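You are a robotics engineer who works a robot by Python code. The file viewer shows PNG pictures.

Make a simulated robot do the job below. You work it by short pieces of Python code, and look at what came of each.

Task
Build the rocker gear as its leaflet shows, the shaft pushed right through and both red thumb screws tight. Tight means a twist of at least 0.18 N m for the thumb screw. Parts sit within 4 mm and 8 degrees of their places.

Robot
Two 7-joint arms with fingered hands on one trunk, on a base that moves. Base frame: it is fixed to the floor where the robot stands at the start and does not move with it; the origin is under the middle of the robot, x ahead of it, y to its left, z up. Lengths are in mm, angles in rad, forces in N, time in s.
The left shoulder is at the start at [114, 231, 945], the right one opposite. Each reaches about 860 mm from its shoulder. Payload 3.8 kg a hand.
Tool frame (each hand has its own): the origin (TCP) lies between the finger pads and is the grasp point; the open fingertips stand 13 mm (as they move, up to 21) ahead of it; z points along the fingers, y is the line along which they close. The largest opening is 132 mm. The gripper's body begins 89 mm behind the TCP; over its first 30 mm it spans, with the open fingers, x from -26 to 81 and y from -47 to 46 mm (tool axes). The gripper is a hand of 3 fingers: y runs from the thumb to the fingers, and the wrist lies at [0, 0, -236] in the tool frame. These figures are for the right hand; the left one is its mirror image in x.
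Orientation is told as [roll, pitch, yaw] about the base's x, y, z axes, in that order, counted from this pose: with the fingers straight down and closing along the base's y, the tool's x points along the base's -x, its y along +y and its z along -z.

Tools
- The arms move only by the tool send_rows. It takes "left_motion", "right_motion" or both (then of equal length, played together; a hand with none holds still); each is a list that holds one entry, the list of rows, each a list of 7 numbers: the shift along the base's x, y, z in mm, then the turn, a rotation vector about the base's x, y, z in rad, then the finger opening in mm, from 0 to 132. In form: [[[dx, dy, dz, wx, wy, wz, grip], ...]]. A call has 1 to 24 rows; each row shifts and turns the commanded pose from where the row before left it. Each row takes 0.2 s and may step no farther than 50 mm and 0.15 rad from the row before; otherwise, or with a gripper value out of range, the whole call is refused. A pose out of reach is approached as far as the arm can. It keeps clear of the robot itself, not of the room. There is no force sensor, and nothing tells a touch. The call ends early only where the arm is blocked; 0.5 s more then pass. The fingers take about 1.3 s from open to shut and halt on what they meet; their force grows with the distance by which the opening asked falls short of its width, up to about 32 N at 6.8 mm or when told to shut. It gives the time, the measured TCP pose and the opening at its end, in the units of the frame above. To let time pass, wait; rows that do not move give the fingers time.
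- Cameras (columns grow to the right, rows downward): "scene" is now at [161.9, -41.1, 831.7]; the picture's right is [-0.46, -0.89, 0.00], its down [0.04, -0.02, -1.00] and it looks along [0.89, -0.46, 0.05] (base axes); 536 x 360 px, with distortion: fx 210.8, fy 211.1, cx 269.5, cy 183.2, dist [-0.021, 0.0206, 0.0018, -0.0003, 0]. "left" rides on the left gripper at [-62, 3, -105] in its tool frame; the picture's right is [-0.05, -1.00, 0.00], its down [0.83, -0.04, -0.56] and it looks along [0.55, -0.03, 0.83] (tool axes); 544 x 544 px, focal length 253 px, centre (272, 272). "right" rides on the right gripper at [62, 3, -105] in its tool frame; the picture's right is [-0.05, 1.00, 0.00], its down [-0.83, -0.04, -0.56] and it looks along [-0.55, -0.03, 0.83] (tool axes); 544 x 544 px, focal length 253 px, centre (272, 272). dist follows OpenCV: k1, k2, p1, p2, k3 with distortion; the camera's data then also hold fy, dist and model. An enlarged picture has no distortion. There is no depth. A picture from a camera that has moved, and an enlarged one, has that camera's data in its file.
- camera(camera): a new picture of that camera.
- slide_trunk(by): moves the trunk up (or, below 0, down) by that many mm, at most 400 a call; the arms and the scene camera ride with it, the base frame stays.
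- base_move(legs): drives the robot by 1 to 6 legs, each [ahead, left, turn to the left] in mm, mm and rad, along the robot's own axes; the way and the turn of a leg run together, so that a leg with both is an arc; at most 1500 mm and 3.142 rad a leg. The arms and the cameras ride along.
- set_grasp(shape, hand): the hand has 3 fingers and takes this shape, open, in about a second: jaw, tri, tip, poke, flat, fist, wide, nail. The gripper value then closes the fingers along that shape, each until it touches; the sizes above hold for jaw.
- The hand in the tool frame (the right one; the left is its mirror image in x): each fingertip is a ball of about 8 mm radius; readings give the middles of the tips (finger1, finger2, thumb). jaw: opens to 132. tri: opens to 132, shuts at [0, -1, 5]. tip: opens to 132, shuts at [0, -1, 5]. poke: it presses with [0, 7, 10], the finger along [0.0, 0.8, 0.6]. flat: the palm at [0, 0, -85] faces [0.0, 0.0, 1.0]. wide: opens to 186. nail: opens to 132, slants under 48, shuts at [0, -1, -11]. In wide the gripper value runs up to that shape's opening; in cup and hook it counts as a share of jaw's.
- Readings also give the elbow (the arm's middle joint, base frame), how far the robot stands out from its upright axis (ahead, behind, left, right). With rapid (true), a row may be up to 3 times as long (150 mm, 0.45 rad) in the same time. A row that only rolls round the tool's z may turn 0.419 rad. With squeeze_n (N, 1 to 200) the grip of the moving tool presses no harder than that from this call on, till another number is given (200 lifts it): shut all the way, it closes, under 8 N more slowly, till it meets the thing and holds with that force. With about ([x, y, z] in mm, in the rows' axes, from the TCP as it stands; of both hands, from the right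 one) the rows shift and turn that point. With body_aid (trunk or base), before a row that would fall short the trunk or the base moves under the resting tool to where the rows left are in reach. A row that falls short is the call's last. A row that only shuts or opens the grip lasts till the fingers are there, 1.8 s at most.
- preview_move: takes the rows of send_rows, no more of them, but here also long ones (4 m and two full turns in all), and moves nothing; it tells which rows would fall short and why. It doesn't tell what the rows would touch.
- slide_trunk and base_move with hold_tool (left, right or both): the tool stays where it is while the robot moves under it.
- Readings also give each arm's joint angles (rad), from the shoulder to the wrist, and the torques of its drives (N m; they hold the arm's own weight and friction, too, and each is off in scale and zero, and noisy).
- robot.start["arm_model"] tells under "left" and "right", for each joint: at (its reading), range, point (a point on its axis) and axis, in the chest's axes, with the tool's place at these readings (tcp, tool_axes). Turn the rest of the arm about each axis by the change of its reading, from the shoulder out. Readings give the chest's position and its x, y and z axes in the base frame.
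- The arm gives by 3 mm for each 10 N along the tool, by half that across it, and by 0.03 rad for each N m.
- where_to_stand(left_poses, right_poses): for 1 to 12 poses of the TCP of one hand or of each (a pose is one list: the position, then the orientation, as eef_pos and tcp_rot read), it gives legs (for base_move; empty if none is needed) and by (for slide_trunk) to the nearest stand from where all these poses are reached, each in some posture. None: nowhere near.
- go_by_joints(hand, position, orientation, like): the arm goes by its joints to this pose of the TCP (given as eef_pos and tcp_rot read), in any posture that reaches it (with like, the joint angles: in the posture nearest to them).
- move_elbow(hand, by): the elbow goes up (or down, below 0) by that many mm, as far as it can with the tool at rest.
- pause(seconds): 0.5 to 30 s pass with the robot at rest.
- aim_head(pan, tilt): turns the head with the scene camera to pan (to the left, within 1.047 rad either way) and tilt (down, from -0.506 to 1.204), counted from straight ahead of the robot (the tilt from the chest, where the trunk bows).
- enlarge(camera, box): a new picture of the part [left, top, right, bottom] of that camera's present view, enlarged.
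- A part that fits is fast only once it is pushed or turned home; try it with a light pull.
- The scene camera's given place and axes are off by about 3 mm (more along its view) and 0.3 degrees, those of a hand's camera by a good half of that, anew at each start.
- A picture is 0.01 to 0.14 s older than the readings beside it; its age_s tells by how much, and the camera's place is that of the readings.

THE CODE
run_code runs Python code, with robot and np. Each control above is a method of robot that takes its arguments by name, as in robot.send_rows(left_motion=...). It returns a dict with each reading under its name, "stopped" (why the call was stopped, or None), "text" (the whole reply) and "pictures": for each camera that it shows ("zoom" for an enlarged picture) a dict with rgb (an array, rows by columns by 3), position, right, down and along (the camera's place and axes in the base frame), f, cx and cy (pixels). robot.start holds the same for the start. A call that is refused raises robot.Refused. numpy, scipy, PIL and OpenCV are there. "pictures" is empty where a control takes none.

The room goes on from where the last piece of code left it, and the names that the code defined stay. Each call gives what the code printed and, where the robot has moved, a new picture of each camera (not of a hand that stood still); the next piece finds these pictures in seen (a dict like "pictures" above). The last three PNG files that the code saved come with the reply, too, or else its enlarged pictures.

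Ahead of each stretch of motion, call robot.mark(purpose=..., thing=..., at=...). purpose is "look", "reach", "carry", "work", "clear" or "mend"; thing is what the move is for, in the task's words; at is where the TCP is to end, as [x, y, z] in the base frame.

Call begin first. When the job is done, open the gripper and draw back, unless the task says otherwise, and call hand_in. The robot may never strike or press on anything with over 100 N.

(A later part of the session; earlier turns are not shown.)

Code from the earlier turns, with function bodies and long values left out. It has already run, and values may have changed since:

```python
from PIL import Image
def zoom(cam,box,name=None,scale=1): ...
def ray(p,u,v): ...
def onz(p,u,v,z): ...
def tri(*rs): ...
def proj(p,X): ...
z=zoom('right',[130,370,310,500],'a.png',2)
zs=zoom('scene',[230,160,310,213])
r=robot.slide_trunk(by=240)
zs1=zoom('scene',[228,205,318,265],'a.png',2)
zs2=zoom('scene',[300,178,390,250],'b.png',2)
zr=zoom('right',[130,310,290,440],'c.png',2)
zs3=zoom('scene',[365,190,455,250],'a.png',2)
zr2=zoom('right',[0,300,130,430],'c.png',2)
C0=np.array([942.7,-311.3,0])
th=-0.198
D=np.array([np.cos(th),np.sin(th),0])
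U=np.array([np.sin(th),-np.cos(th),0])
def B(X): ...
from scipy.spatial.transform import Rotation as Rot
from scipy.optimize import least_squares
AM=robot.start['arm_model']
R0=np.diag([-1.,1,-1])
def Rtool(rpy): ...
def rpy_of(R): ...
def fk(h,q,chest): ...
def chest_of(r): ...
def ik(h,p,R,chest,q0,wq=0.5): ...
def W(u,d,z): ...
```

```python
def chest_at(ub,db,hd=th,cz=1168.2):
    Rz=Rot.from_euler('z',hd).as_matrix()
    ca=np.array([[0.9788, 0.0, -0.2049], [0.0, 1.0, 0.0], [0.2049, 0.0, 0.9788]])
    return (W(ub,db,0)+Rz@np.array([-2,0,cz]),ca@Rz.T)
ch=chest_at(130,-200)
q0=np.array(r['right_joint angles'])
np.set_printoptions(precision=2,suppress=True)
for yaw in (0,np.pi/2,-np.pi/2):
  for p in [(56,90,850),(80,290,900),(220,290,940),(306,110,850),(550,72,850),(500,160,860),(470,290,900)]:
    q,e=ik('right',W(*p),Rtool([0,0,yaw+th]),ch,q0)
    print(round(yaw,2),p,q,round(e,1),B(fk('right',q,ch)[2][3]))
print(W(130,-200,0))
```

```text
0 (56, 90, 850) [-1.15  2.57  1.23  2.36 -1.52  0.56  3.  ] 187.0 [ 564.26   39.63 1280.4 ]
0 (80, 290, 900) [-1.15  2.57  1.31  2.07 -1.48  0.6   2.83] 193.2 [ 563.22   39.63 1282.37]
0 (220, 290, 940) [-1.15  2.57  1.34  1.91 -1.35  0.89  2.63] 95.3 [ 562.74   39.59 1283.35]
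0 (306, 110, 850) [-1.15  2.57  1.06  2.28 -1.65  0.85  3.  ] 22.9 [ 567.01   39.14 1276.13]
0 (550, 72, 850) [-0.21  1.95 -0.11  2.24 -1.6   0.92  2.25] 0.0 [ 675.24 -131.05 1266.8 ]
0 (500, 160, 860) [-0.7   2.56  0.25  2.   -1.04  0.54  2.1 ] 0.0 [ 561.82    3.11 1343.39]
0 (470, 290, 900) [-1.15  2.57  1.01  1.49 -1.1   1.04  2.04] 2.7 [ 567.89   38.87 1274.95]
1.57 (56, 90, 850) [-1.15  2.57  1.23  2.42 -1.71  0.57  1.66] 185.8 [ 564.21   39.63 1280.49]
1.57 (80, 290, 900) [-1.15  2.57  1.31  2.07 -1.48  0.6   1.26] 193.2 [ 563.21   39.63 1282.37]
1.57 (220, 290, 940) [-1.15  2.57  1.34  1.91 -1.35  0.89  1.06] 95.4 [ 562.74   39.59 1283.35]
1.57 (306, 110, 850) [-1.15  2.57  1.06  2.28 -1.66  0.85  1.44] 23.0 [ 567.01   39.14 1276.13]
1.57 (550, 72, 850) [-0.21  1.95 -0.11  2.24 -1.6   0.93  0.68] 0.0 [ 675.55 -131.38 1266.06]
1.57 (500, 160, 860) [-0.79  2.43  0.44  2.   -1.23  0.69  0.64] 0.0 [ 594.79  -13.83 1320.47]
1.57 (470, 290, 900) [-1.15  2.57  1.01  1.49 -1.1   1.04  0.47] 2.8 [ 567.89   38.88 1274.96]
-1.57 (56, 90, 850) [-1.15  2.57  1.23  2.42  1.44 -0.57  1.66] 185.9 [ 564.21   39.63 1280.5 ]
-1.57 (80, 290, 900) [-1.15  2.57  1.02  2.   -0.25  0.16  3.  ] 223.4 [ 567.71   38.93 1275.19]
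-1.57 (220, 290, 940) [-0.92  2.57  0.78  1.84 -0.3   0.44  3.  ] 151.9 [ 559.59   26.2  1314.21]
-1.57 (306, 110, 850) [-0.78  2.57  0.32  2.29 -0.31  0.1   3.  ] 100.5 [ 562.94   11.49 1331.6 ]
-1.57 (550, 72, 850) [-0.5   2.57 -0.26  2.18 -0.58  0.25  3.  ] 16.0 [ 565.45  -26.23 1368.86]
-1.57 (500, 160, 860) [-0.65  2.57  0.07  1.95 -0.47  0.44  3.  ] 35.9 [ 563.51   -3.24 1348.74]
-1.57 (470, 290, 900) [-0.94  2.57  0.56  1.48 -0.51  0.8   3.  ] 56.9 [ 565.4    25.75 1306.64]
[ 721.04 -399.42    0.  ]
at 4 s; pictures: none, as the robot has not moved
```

```python
rng=np.random.default_rng(0)
def ikbest(h,p,R,chest,n=12,q0s=None):
    lo,hi=np.array(AM[h]['range']).T;mid=(lo+hi)/2;half=(hi-lo)/2
    out=[]
    for k in range(n):
        q0=lo+(hi-lo)*(0.1+0.8*rng.random(7)) if q0s is None else q0s[k%len(q0s)]
        def f(q):
            pp,RR,_=fk(h,q,chest)
            return np.r_[pp-p,200*Rot.from_matrix(RR@R.T).as_rotvec(),1.0*((q-mid)/half)**4]
        s=least_squares(f,np.clip(q0,lo+1e-3,hi-1e-3),bounds=(lo,hi),max_nfev=60)
        if np.linalg.norm(s.fun[:6])<1: out.append((round(float(np.min(np.minimum(s.x-lo,hi-s.x))),2),s.x))
    out.sort(key=lambda t:-t[0]);return out
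import time
t=time.time()
for yaw in (0,np.pi/2,-np.pi/2,np.pi):
  for p in [(56,90,850),(80,290,900),(550,72,850)]:
    o=ikbest('right',W(*p),Rtool([0,0,yaw+th]),ch,6)
    print(round(yaw,2),p,[(a,b,B(fk('right',b,ch)[2][3]).round()) for a,b in o[:1]])
print(time.time()-t)
```

```text
0 (56, 90, 850) [(0.23, array([ 1.89,  0.34, -1.69,  1.9 , -1.6 ,  1.15, -2.77]), array([ 319.,  162., 1209.]))]
0 (80, 290, 900) [(0.7, array([ 2.03,  0.37, -1.87,  1.27,  2.03, -1.12, -0.42]), array([ 320.,  155., 1254.]))]
0 (550, 72, 850) [(0.28, array([-0.29,  1.81,  0.05,  2.24, -1.65,  1.07,  2.24]), array([ 688., -151., 1230.]))]
1.57 (56, 90, 850) [(0.61, array([ 1.85,  0.34, -1.65,  1.9 , -1.63,  1.2 ,  1.94]), array([ 324.,  163., 1197.]))]
1.57 (80, 290, 900) [(0.72, array([ 1.88,  0.4 , -1.62,  1.28, -1.35,  1.29,  1.22]), array([ 340.,  163., 1213.]))]
1.57 (550, 72, 850) [(0.27, array([-0.22,  1.95, -0.1 ,  2.24, -1.6 ,  0.92,  0.68]), array([ 675., -131., 1267.]))]
-1.57 (56, 90, 850) [(0.61, array([ 1.81,  0.34, -1.62,  1.9 ,  1.49, -1.24,  1.94]), array([ 328.,  164., 1185.]))]
-1.57 (80, 290, 900) [(0.79, array([ 1.95,  0.39, -1.73,  1.28,  1.89, -1.21,  1.2 ]), array([ 332.,  161., 1232.]))]
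-1.57 (550, 72, 850) [(0.28, array([-0.29,  1.81,  0.05,  2.24,  1.49, -1.07,  0.67]), array([ 688., -151., 1230.]))]
3.14 (56, 90, 850) [(0.61, array([ 1.85,  0.34, -1.66,  1.9 , -1.62,  1.19,  0.37]), array([ 324.,  163., 1198.]))]
3.14 (80, 290, 900) [(0.72, array([ 1.88,  0.4 , -1.62,  1.28, -1.35,  1.29, -0.35]), array([ 340.,  163., 1213.]))]
3.14 (550, 72, 850) [(0.28, array([-0.31,  1.84,  0.05,  2.24, -1.64,  1.04, -0.9 ]), array([ 685., -146., 1240.]))]
17.411274194717407
at 4 s; pictures: none, as the robot has not moved
```

```python
def leg_to(r,tgt,hd):
    x,y,h0=r['robot x, y, heading']
    dv=Rot.from_euler('z',-h0).as_matrix()@(np.array([tgt[0]-x,tgt[1]-y,0]))
    t=hd-h0
    if abs(t)>1e-6:
        V=np.array([[np.sin(t)/t,-(1-np.cos(t))/t],[(1-np.cos(t))/t,np.sin(t)/t]])
        a=np.linalg.solve(V,dv[:2])
    else: a=dv[:2]
    return [float(a[0]),float(a[1]),float(t)]
leg=leg_to(r,W(200,-225,0),th);print(leg)
robot.mark(purpose='reach',thing='rocker gear bench',at=[float(v) for v in W(260,210,1266)])
r=robot.base_move(legs=[leg]);print(r['text'])
r=robot.aim_head(pan=0.0,tilt=0.45)
print(B(r['robot x, y, heading'][:2]+[0]))
```

```text
[727.15342622801, -395.0049603699802, -0.199]
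time: 8.9
left_eef_pos: [1101.1, -614.5, 1266.4]
left_tcp_rot: [0.002, -0.003, -0.203]
left_width: 131.9
left_shape: jaw
left_fingertips: [[-12.0, 74.3, 5.5], [12.6, 74.2, 4.9], [0.5, -74.7, 4.0]]
left_joint angles: [2.339, 0.417, -1.157, 0.929, -1.175, 1.998, -0.408]
left_joint torques: [13.77, 6.3, 4.87, -2.45, -0.18, 0.15, -0.22]
left_elbow: [1020.4, -358.4, 1371.4]
right_eef_pos: [924.8, -838.5, 1310.3]
right_tcp_rot: [0.002, 0.002, -0.2]
right_width: 131.9
right_shape: jaw
right_fingertips: [[12.0, 74.1, 4.9], [-11.5, 73.7, 4.7], [-0.3, -74.7, 3.5]]
right_joint angles: [0.288, 2.567, 0.374, 1.562, -0.524, 1.845, 1.974]
right_joint torques: [5.5, 5.15, 3.39, -4.66, 0.12, 0.06, 0.04]
right_elbow: [647.0, -879.9, 1441.0]
trunk travel left (down, up): [-464.0, 18.0]
robot x, y, heading: [684.7, -467.8, -0.199]
stands out: [523.0, 280.0, 302.0, 486.0]
chest position: [684.4, -469.6, 1169.4]
chest axes: [[0.9591, -0.1951, -0.2053], [0.1994, 0.9799, 0.0002], [0.2011, -0.0411, 0.9787]]
head pan, tilt: [-0.482, 0.0]
[ 204.27 -222.06    0.  ]
at 10 s; pictures: scene, right, left
```

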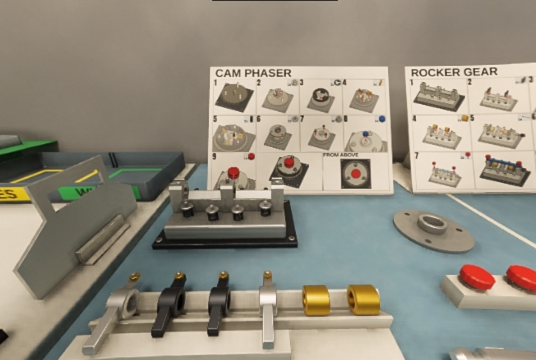

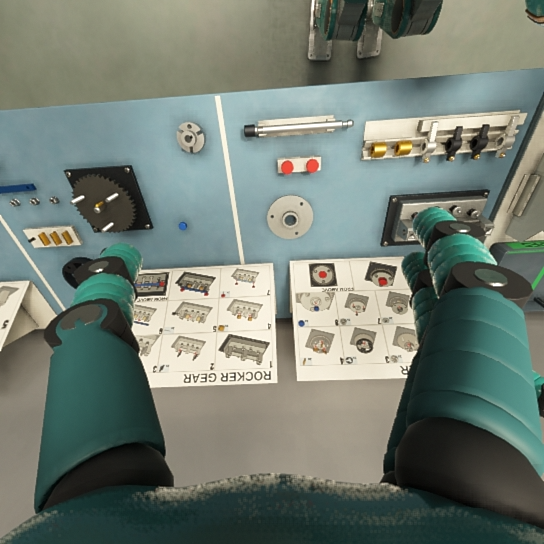

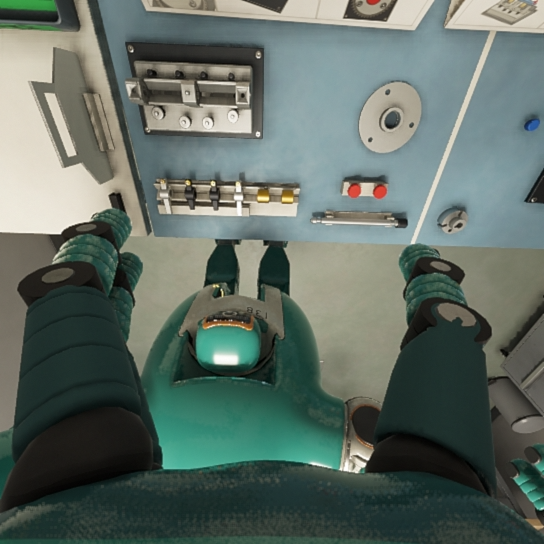

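```python
hs=zoom('scene',[145,165,305,265],'a.png',2)
hl=zoom('left',[120,20,270,170],'b.png',2)
rs=zoom('scene',[70,255,250,360],'c.png',2)
print({a:b for a,b in hs.items() if a!='rgb'})
```

```text
{'position': array([ 880.9, -509.4, 1050.5]), 'right': array([-0.2 , -0.98,  0.  ]), 'down': array([-0.43,  0.09, -0.9 ]), 'along': array([ 0.88, -0.18, -0.43]), 'f': 703.3, 'cx': 417.3, 'cy': 72.9, 'age_s': 0.02}
at 10 s; pictures: a.png, b.png, c.png
```

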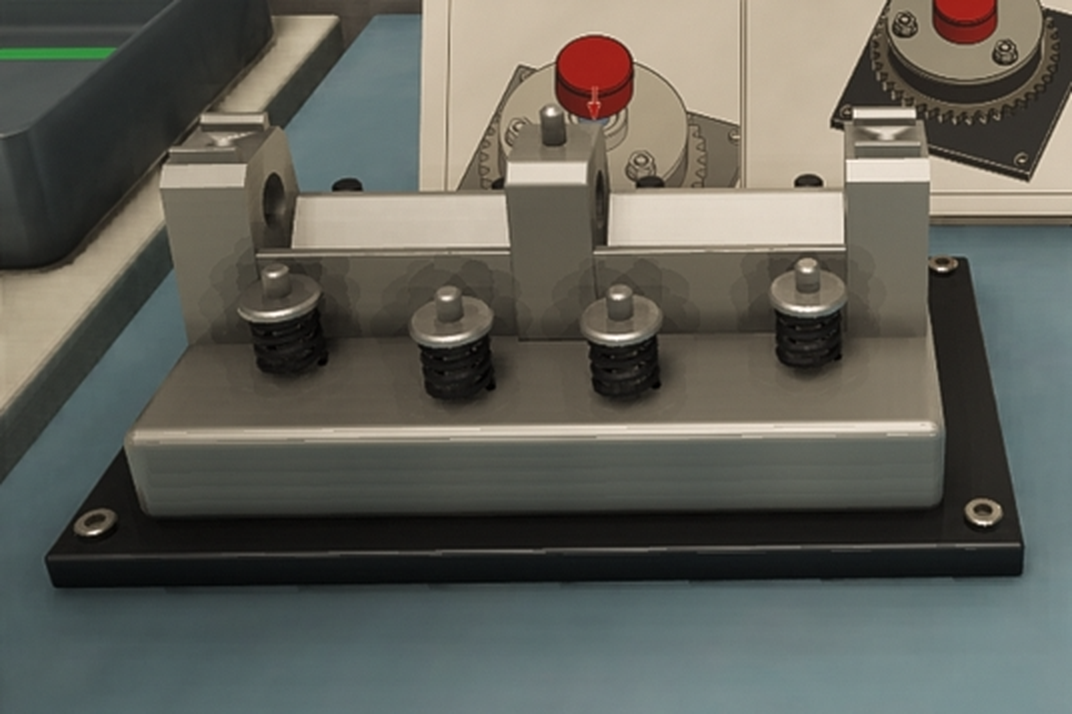

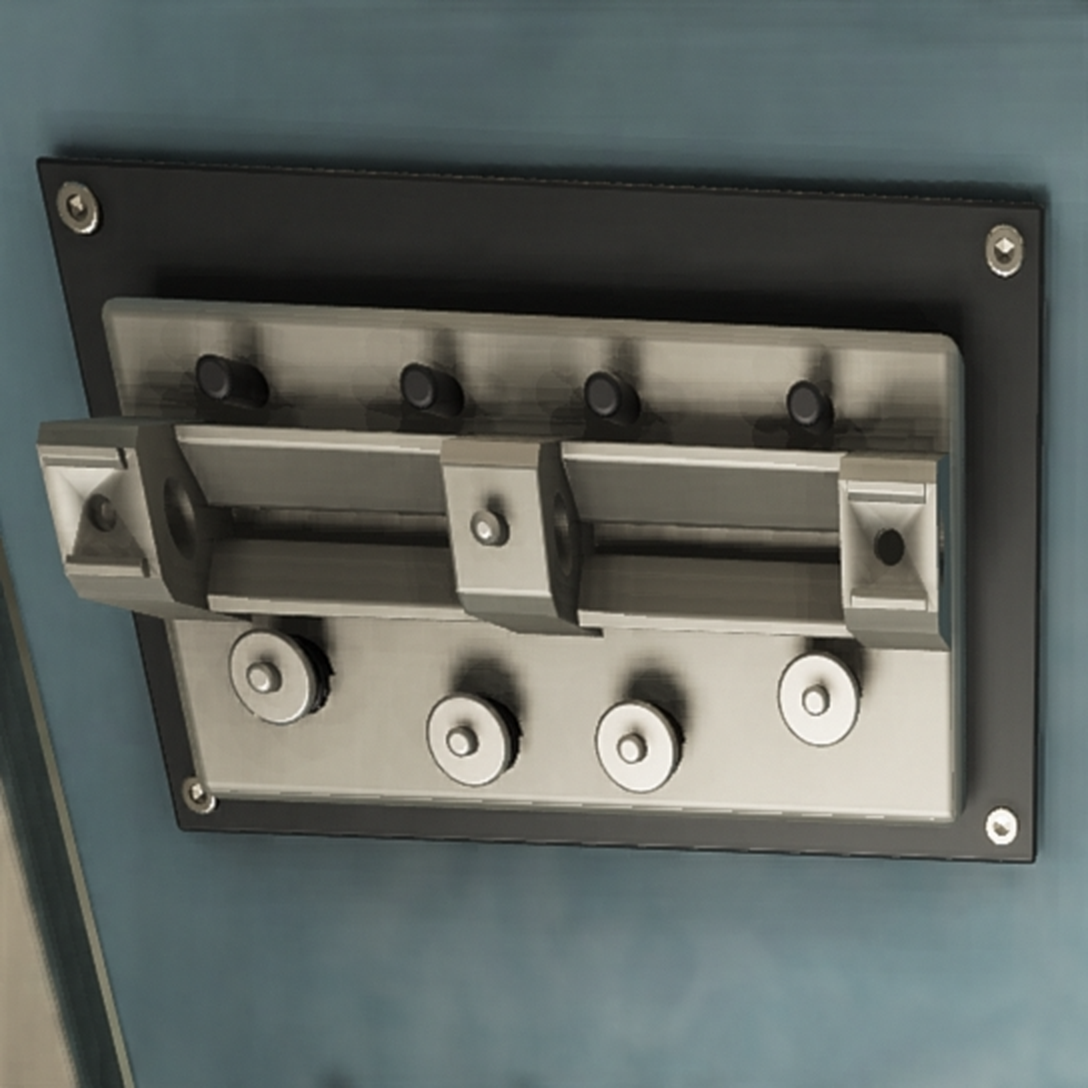

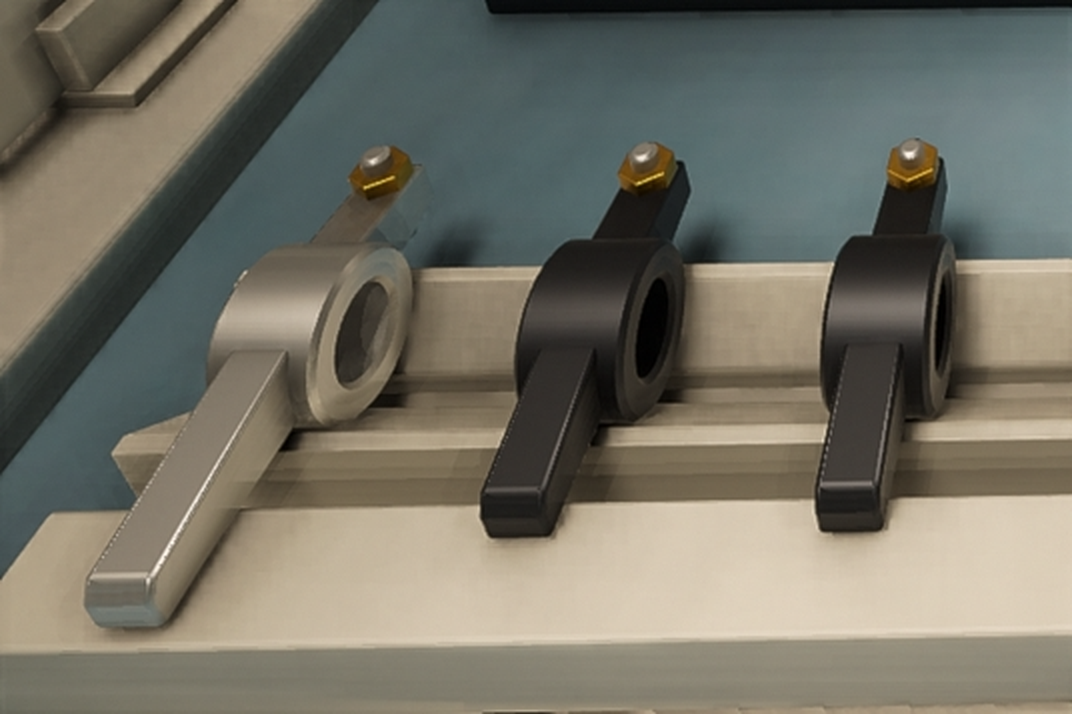

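```python
l1=zoom('right',[190,260,280,350],None)
Image.fromarray(l1['rgb']).rotate(180).resize((1088,1088),Image.LANCZOS).save('a.png')
l2=zoom('right',[130,260,220,350],None)
Image.fromarray(l2['rgb']).rotate(180).resize((1088,1088),Image.LANCZOS).save('b.png')
l3=zoom('scene',[446,75,536,135],'c.png',2)
```

```text
at 10 s; pictures: a.png, b.png, c.png
```

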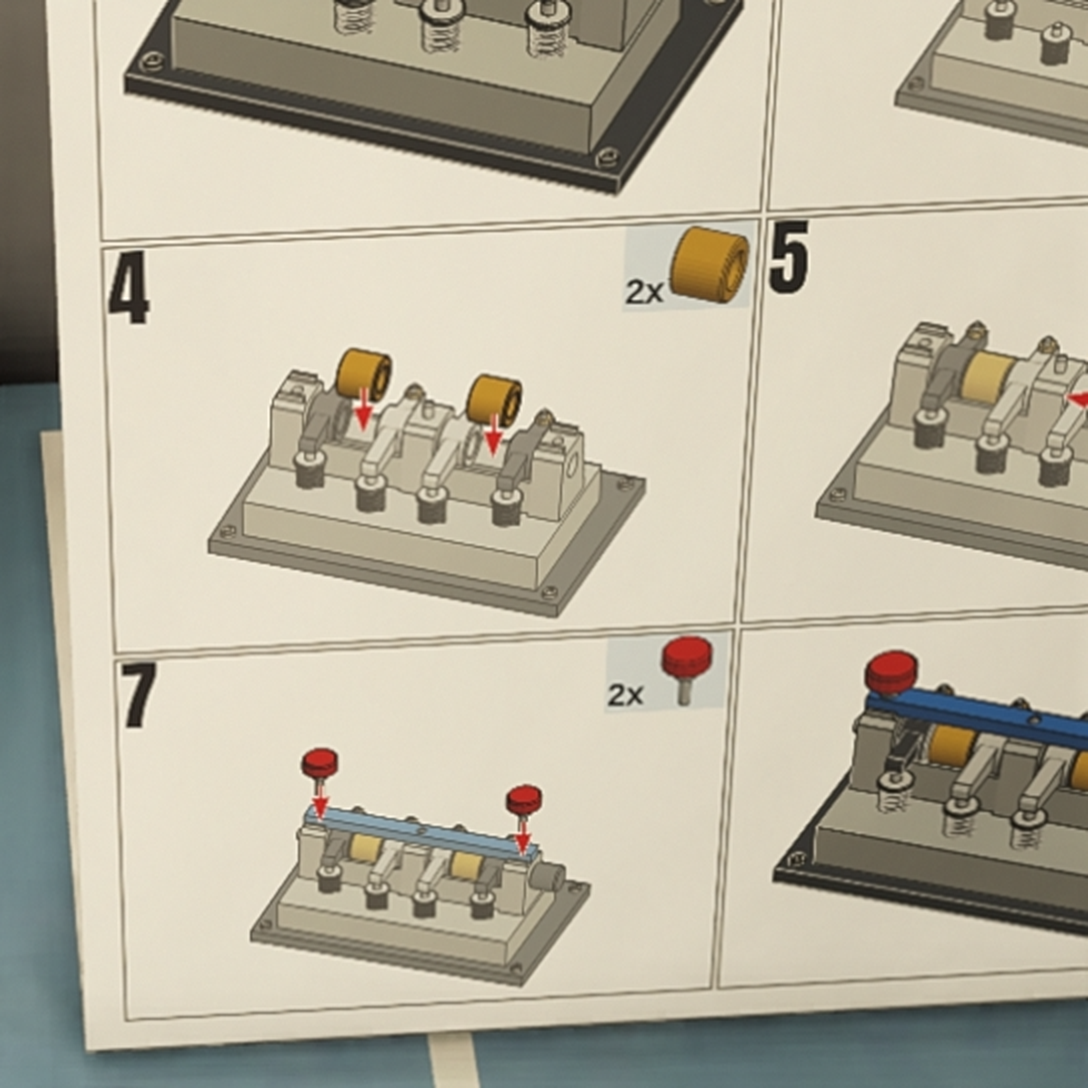

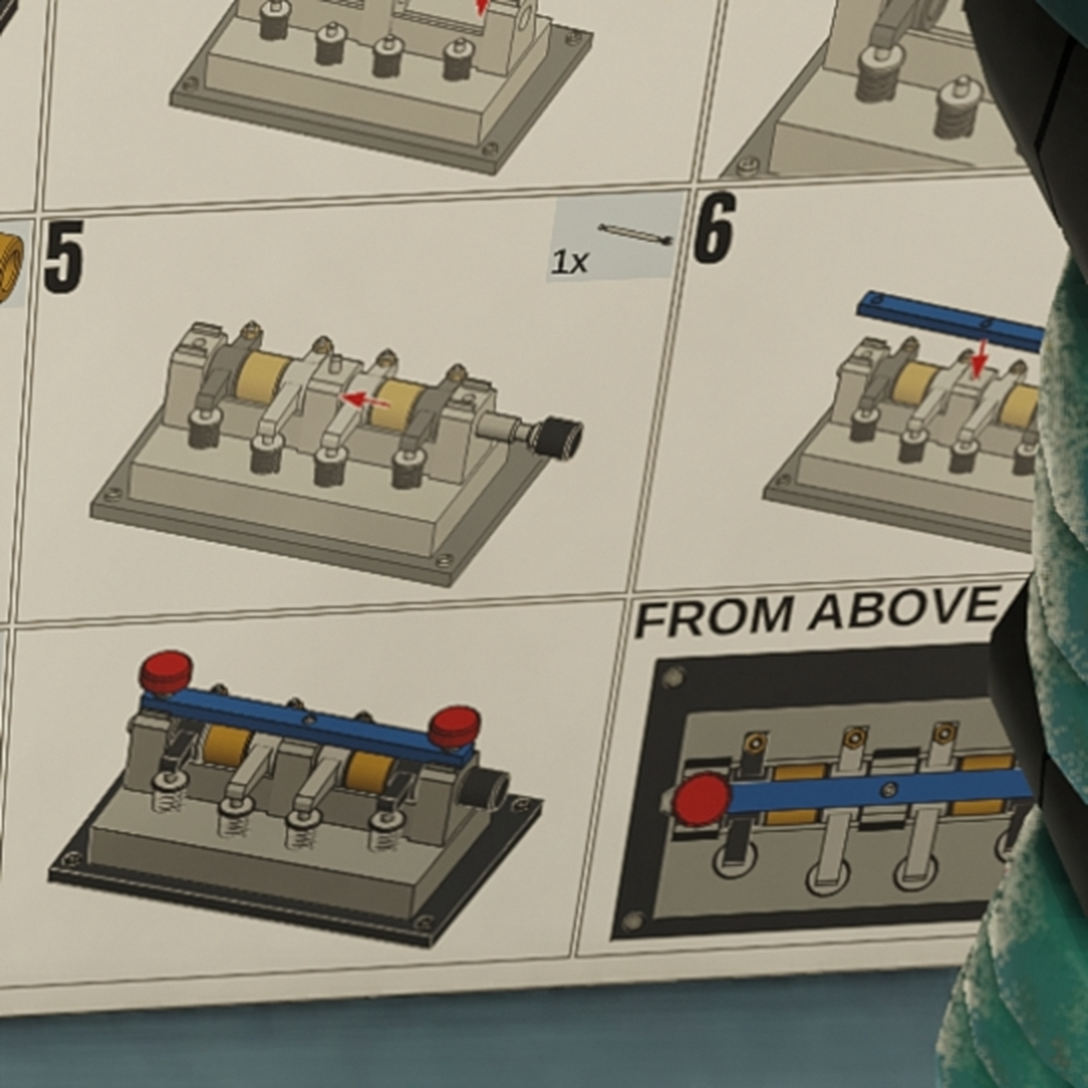

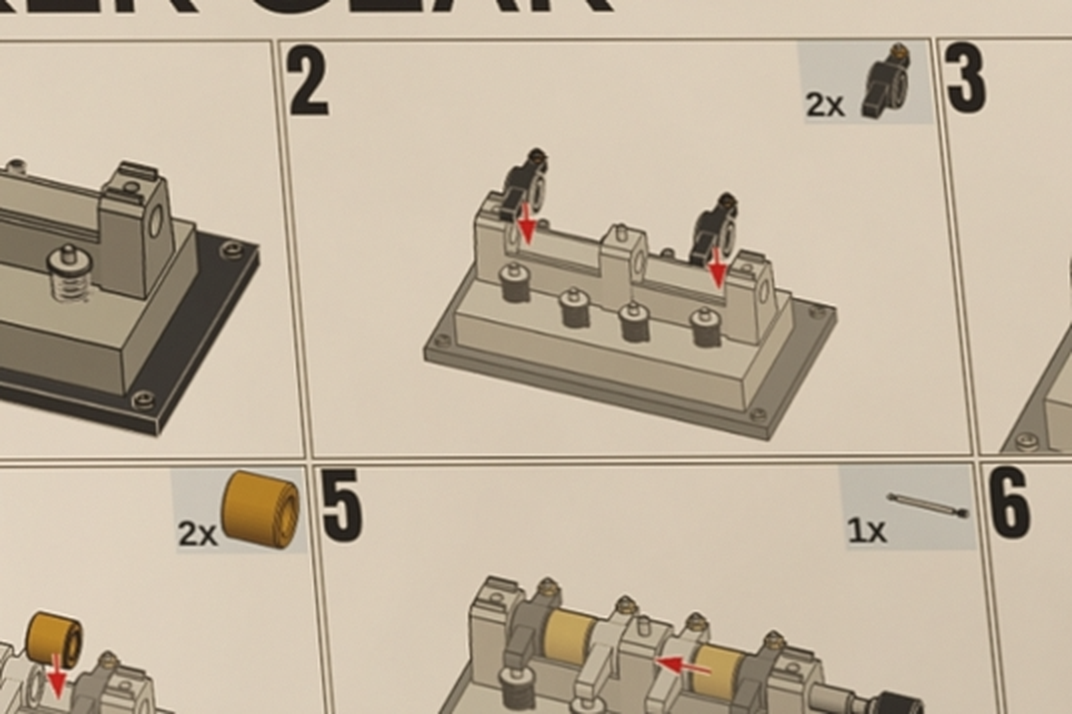

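```python
def T2(pa,pb,pairs,s=2):
    out={}
    for k,(a,b) in pairs.items():
        x,e=tri(ray(pa,(a[0]+.5)/s-.5,(a[1]+.5)/s-.5),ray(pb,(b[0]+.5)/s-.5,(b[1]+.5)/s-.5));out[k]=x
        print(k,B(x).round(1),e)
    return out
hp=T2(hs,hl,{'FL':((97,521),(199,793)),'FR':((984,511),(1001,826)),'BR':((944,264),(1004,249)),
'V1':((275,270),(262,675)),'V2':((449,293),(460,740)),'V3':((620,291),(631,747)),'V4':((807,264),(815,699)),
'pin':((553,110),(485,527)),'P1':((347,183),(215,376)),'P3':((650,181),(603,395)),'P4':((808,179),(806,401)),
'plFL':((46,557),(179,828)),'plFR':((1024,545),(1035,861)),'plBR':((967,258),(1042,209)),
'pedLfrontTopR':((245,187),(160,611)),'pedMfrontL':((506,183),(465,615)),'pedMfrontR':((588,183),(558,620)),'pedRfrontL':((846,181),(849,636)),'pedRfrontR':((930,180),(949,645))})
rl=zoom('left',[150,150,230,230],'a.png',2)
rl2=zoom('left',[225,150,305,230],'b.png',2)
rs2=zoom('scene',[240,255,400,360],'c.png',2)
```

```text
FL [ 37.3 226.9 837.9] [3.37, 3.37]
FR [238.9 228.2 839. ] [1.41, 1.41]
BR [237.8 341.3 836.7] [1.66, 1.66]
V1 [ 76.6 255.  886.5] [2.6, 2.6]
V2 [119.  244.3 886.9] [2.49, 2.49]
V3 [157.3 244.6 887.1] [1.99, 1.99]
V4 [199.  255.8 887.2] [1.43, 1.43]
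pin [137.4 283.8 913.4] [2.35, 2.35]
P1 [ 75.7 308.  881.6] [2.64, 2.64]
P3 [156.2 308.4 881.7] [1.96, 1.96]
P4 [198.3 309.3 881.6] [1.39, 1.39]
plFL [ 29.2 218.5 835. ] [3.46, 3.46]
plFR [247.4 220.4 836. ] [1.12, 1.12]
plBR [245.7 348.8 834.4] [1.38, 1.38]
pedLfrontTopR [ 65.8 266.9 902.4] [4.86, 4.86]
pedMfrontL [128.  268.5 901.8] [2.57, 2.57]
pedMfrontR [147.4 268.4 901.7] [2.22, 2.22]
pedRfrontL [208.3 268.3 902. ] [1.05, 1.05]
pedRfrontR [228.7 267.7 902.3] [0.01, 0.01]
at 10 s; pictures: a.png, b.png, c.png
```

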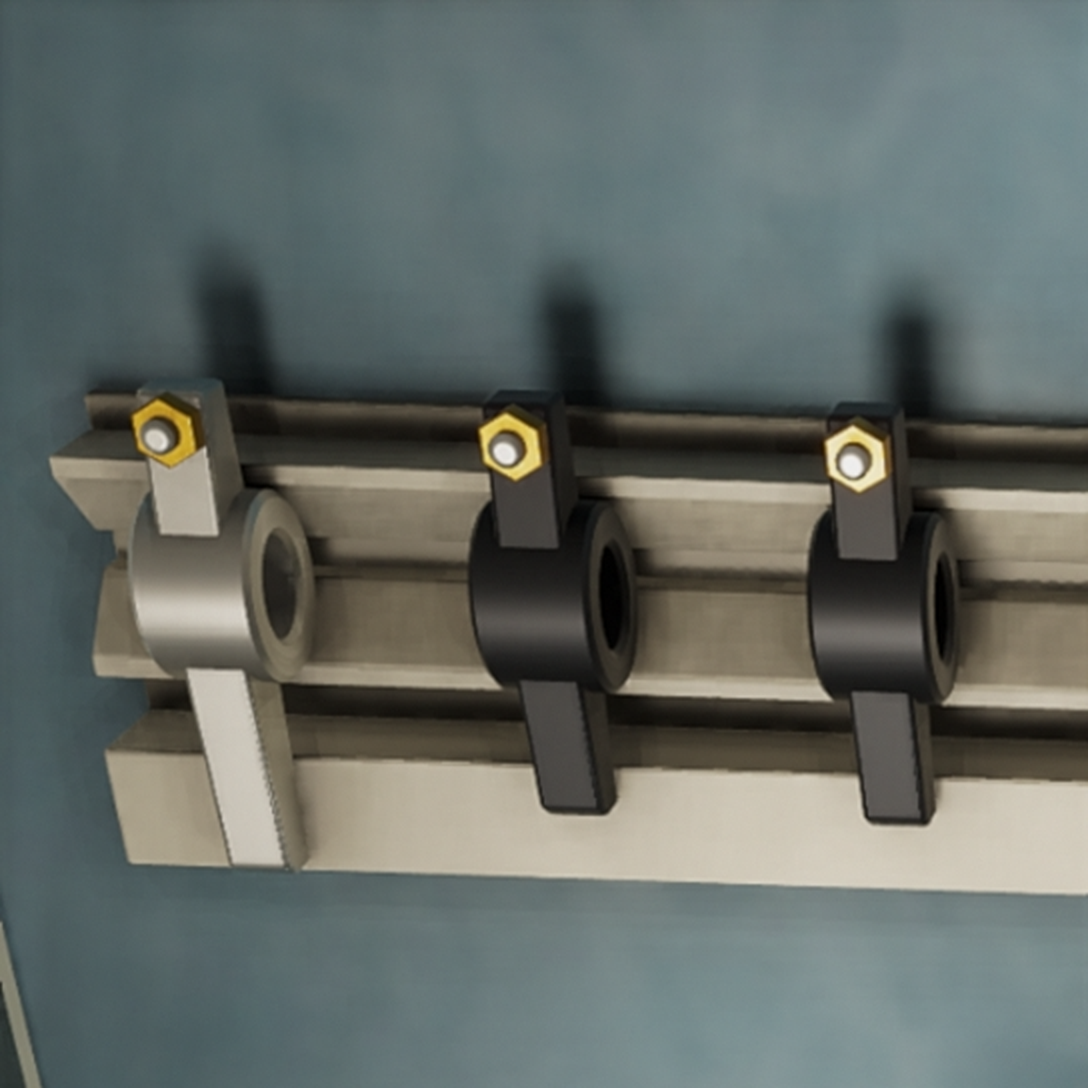

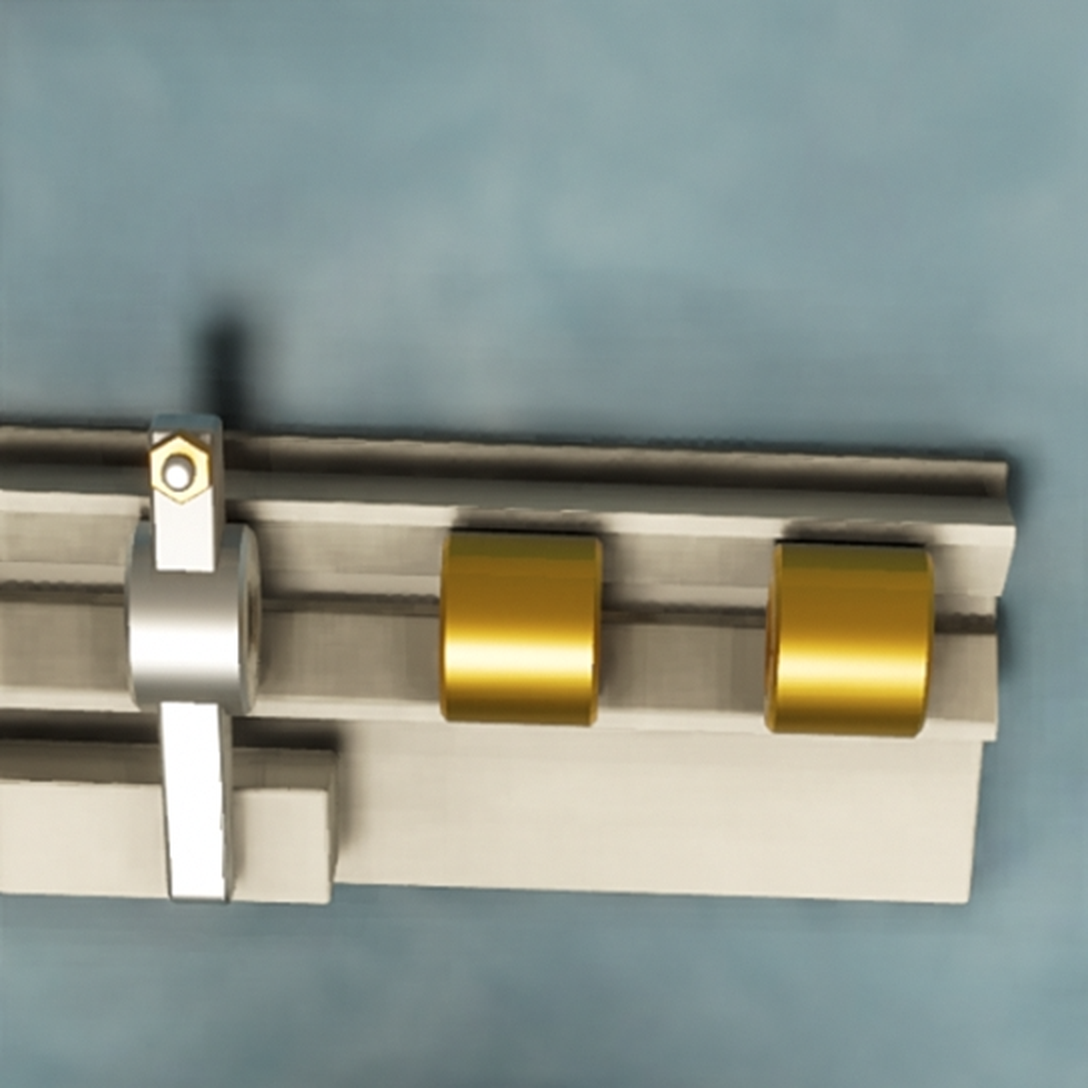

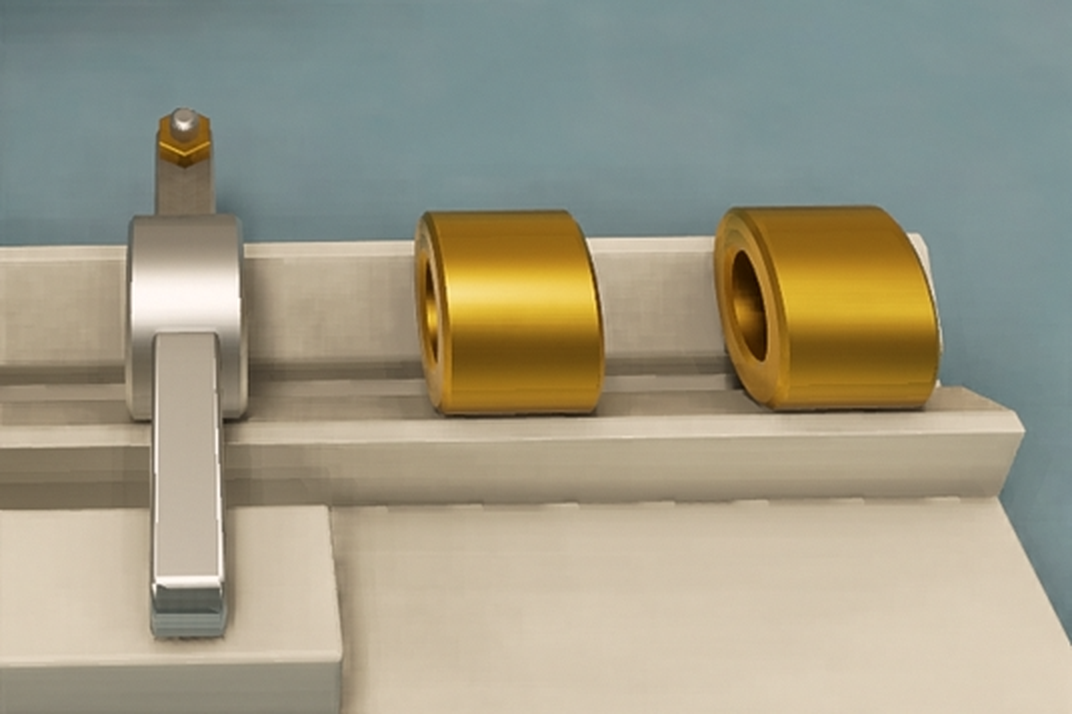

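```python
rp=T2(rs,rl,{'nutA':((375,156),(157,436)),'nutB':((645,153),(503,451)),'nutC':((911,150),(851,463)),
'A_armrootL':((231,351),(187,670)),'A_armrootR':((288,352),(247,670)),'A_tipL':((91,574),(229,862)),'A_tipR':((151,574),(284,864)),
'B_rootL':((542,347),(520,681)),'B_rootR':((595,348),(578,683)),'B_tipL':((485,488),(542,805)),'B_tipR':((545,488),(599,807)),
'C_rootL':((847,345),(852,691)),'C_rootR':((899,345),(908,693)),'C_tipL':((820,482),(866,817)),'C_tipR':((879,482),(921,819)),
'blockBL':((50,515),(106,750))})
rp2=T2(rs2,rl2,{'nutD':((183,118),(177,472)),'D_rootL':((156,334),(161,702)),'D_rootR':((216,334),(218,703)),'D_tipL':((155,577),(170,896)),'D_tipR':((220,577),(224,897)),
'blockBR':((328,506),(328,790)),'blockFR':((341,653),(330,902)),'railFR':((1023,428),(996,738)),'railBR':((922,234),(1014,528)),'baseFR':((1068,640),(968,903))})
a=zoom('scene',[75,268,165,358],'a.png',2)
b=zoom('scene',[145,262,235,352],'b.png',2)
c=zoom('right',[440,100,530,190],'c.png',2)
```

```text
nutA [ 56.4 140.5 865.4] [3.39, 3.39]
nutB [105.6 140.5 866.2] [3.19, 3.19]
nutC [154.4 140.7 866.5] [2.33, 2.33]
A_armrootL [ 53.  105.8 862.2] [3.39, 3.39]
A_armrootR [ 61.8 106.  861.7] [3.37, 3.37]
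A_tipL [ 53.3  75.6 859.9] [3.82, 3.82]
A_tipR [ 61.7  75.5 860. ] [3.71, 3.71]
B_rootL [102.3 106.2 862.8] [3.02, 3.02]
B_rootR [110.8 106.1 862.6] [2.9, 2.9]
B_tipL [102.6  86.4 860.6] [3.19, 3.19]
B_tipR [111.2  86.5 860.7] [3.16, 3.16]
C_rootL [150.9 106.4 862.9] [2.21, 2.21]
C_rootR [159.1 106.5 862.9] [2.12, 2.12]
C_tipL [151.5  86.7 861.8] [2.46, 2.46]
C_tipR [159.9  86.7 861.9] [2.49, 2.49]
blockBL [ 33.1  88.7 849.6] [3.68, 3.68]
nutD [202.9 141.6 866.7] [1.41, 1.41]
D_rootL [199.3 107.  863.6] [1.47, 1.47]
D_rootR [207.7 107.2 863.4] [1.43, 1.43]
D_tipL [199.9  76.5 863.2] [1.56, 1.56]
D_tipR [207.9  76.6 862.9] [1.33, 1.33]
blockBR [222.9  90.6 852.4] [1.03, 1.03]
blockFR [223.1  73.  853.7] [0.85, 0.85]
railFR [324.5 102.9 848.4] [0.43, 0.43]
railBR [324.4 134.6 847.9] [0.09, 0.09]
baseFR [320.4  76.8 846.1] [3.43, 3.43]
at 10 s; pictures: a.png, b.png, c.png
```

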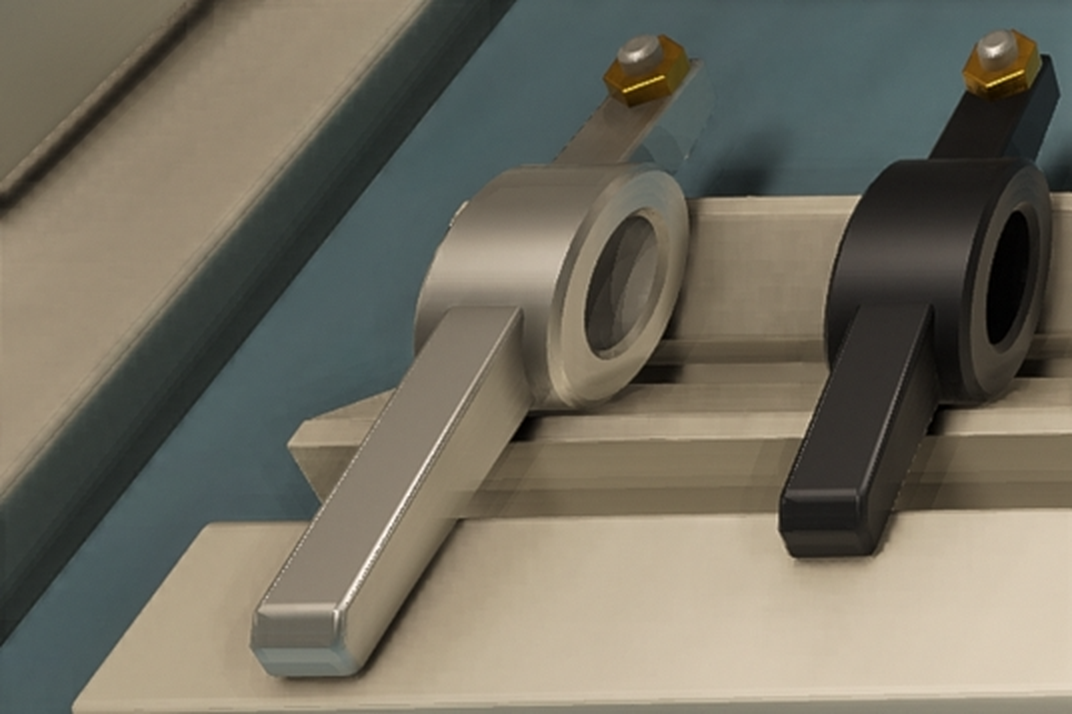

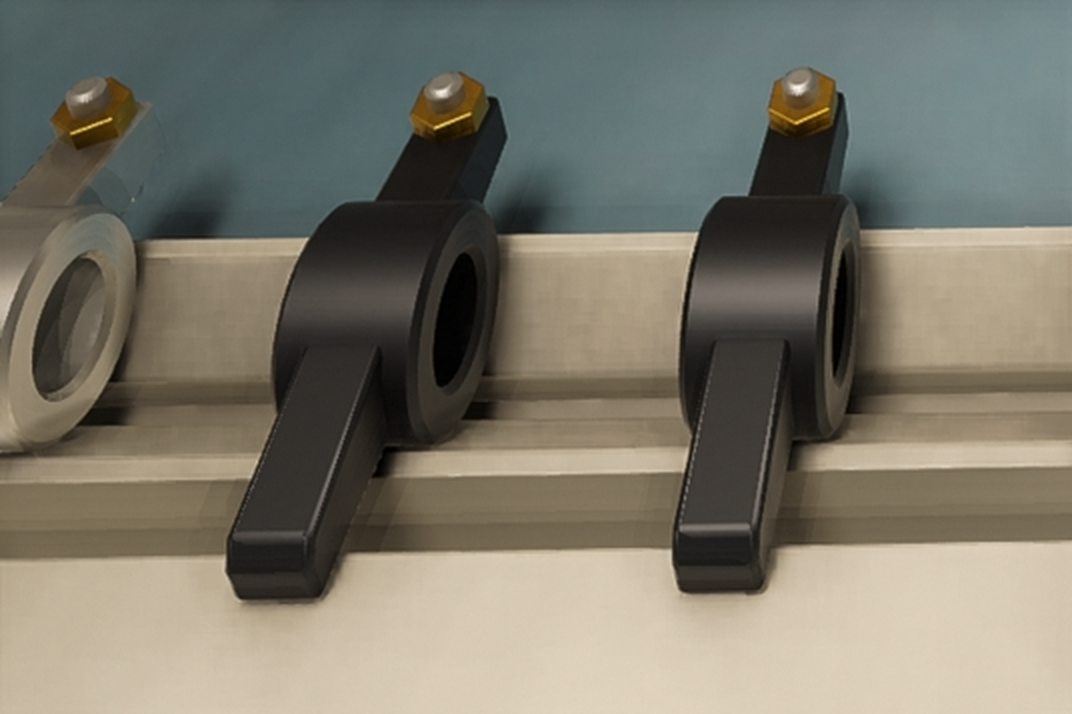

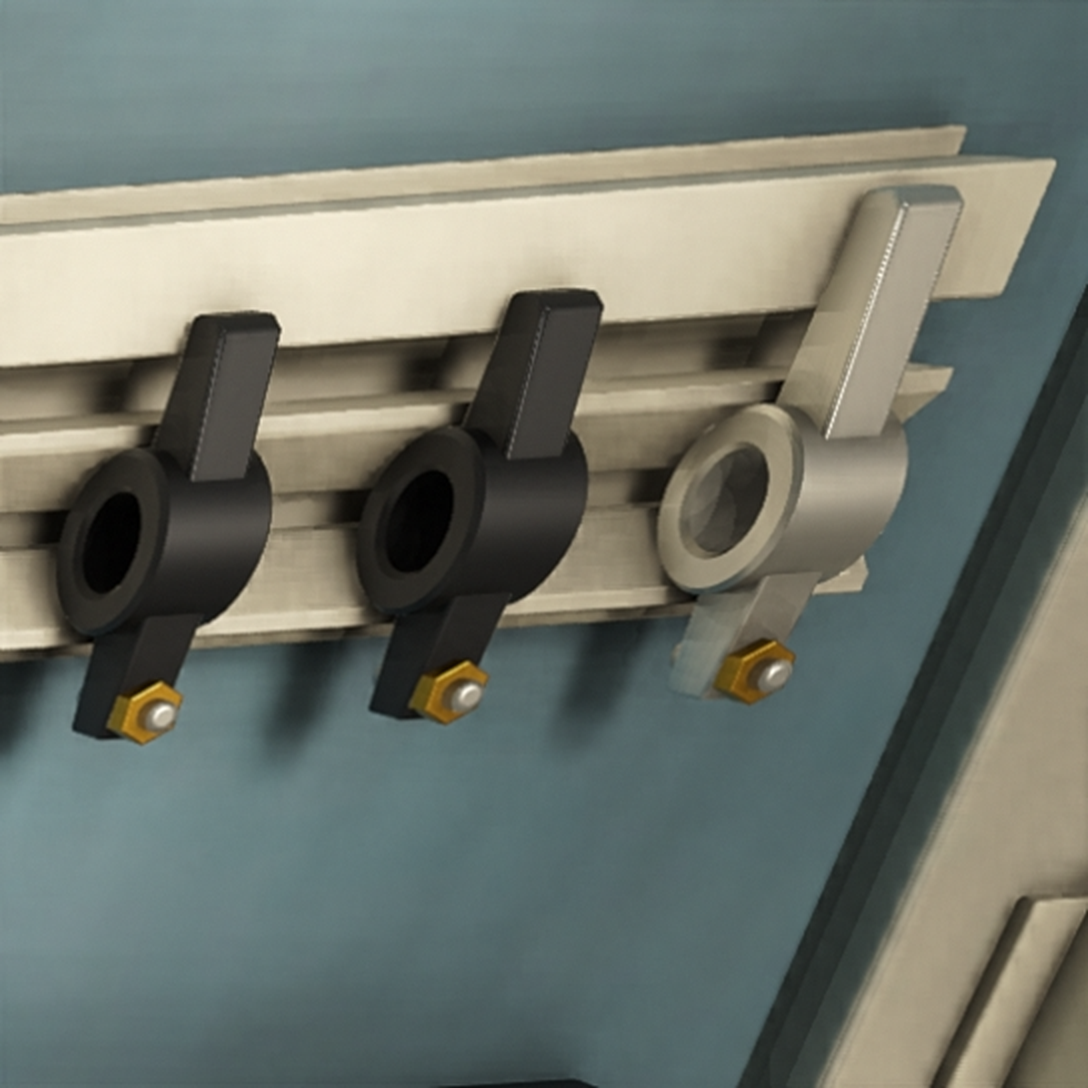

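```python
rr1=c
rr2=zoom('right',[380,170,500,290],'a.png',2)
rr3=zoom('right',[235,90,365,220],'b.png',2)
ll3=zoom('left',[300,110,430,240],'c.png',2)
```

```text
at 10 s; pictures: a.png, b.png, c.png
```

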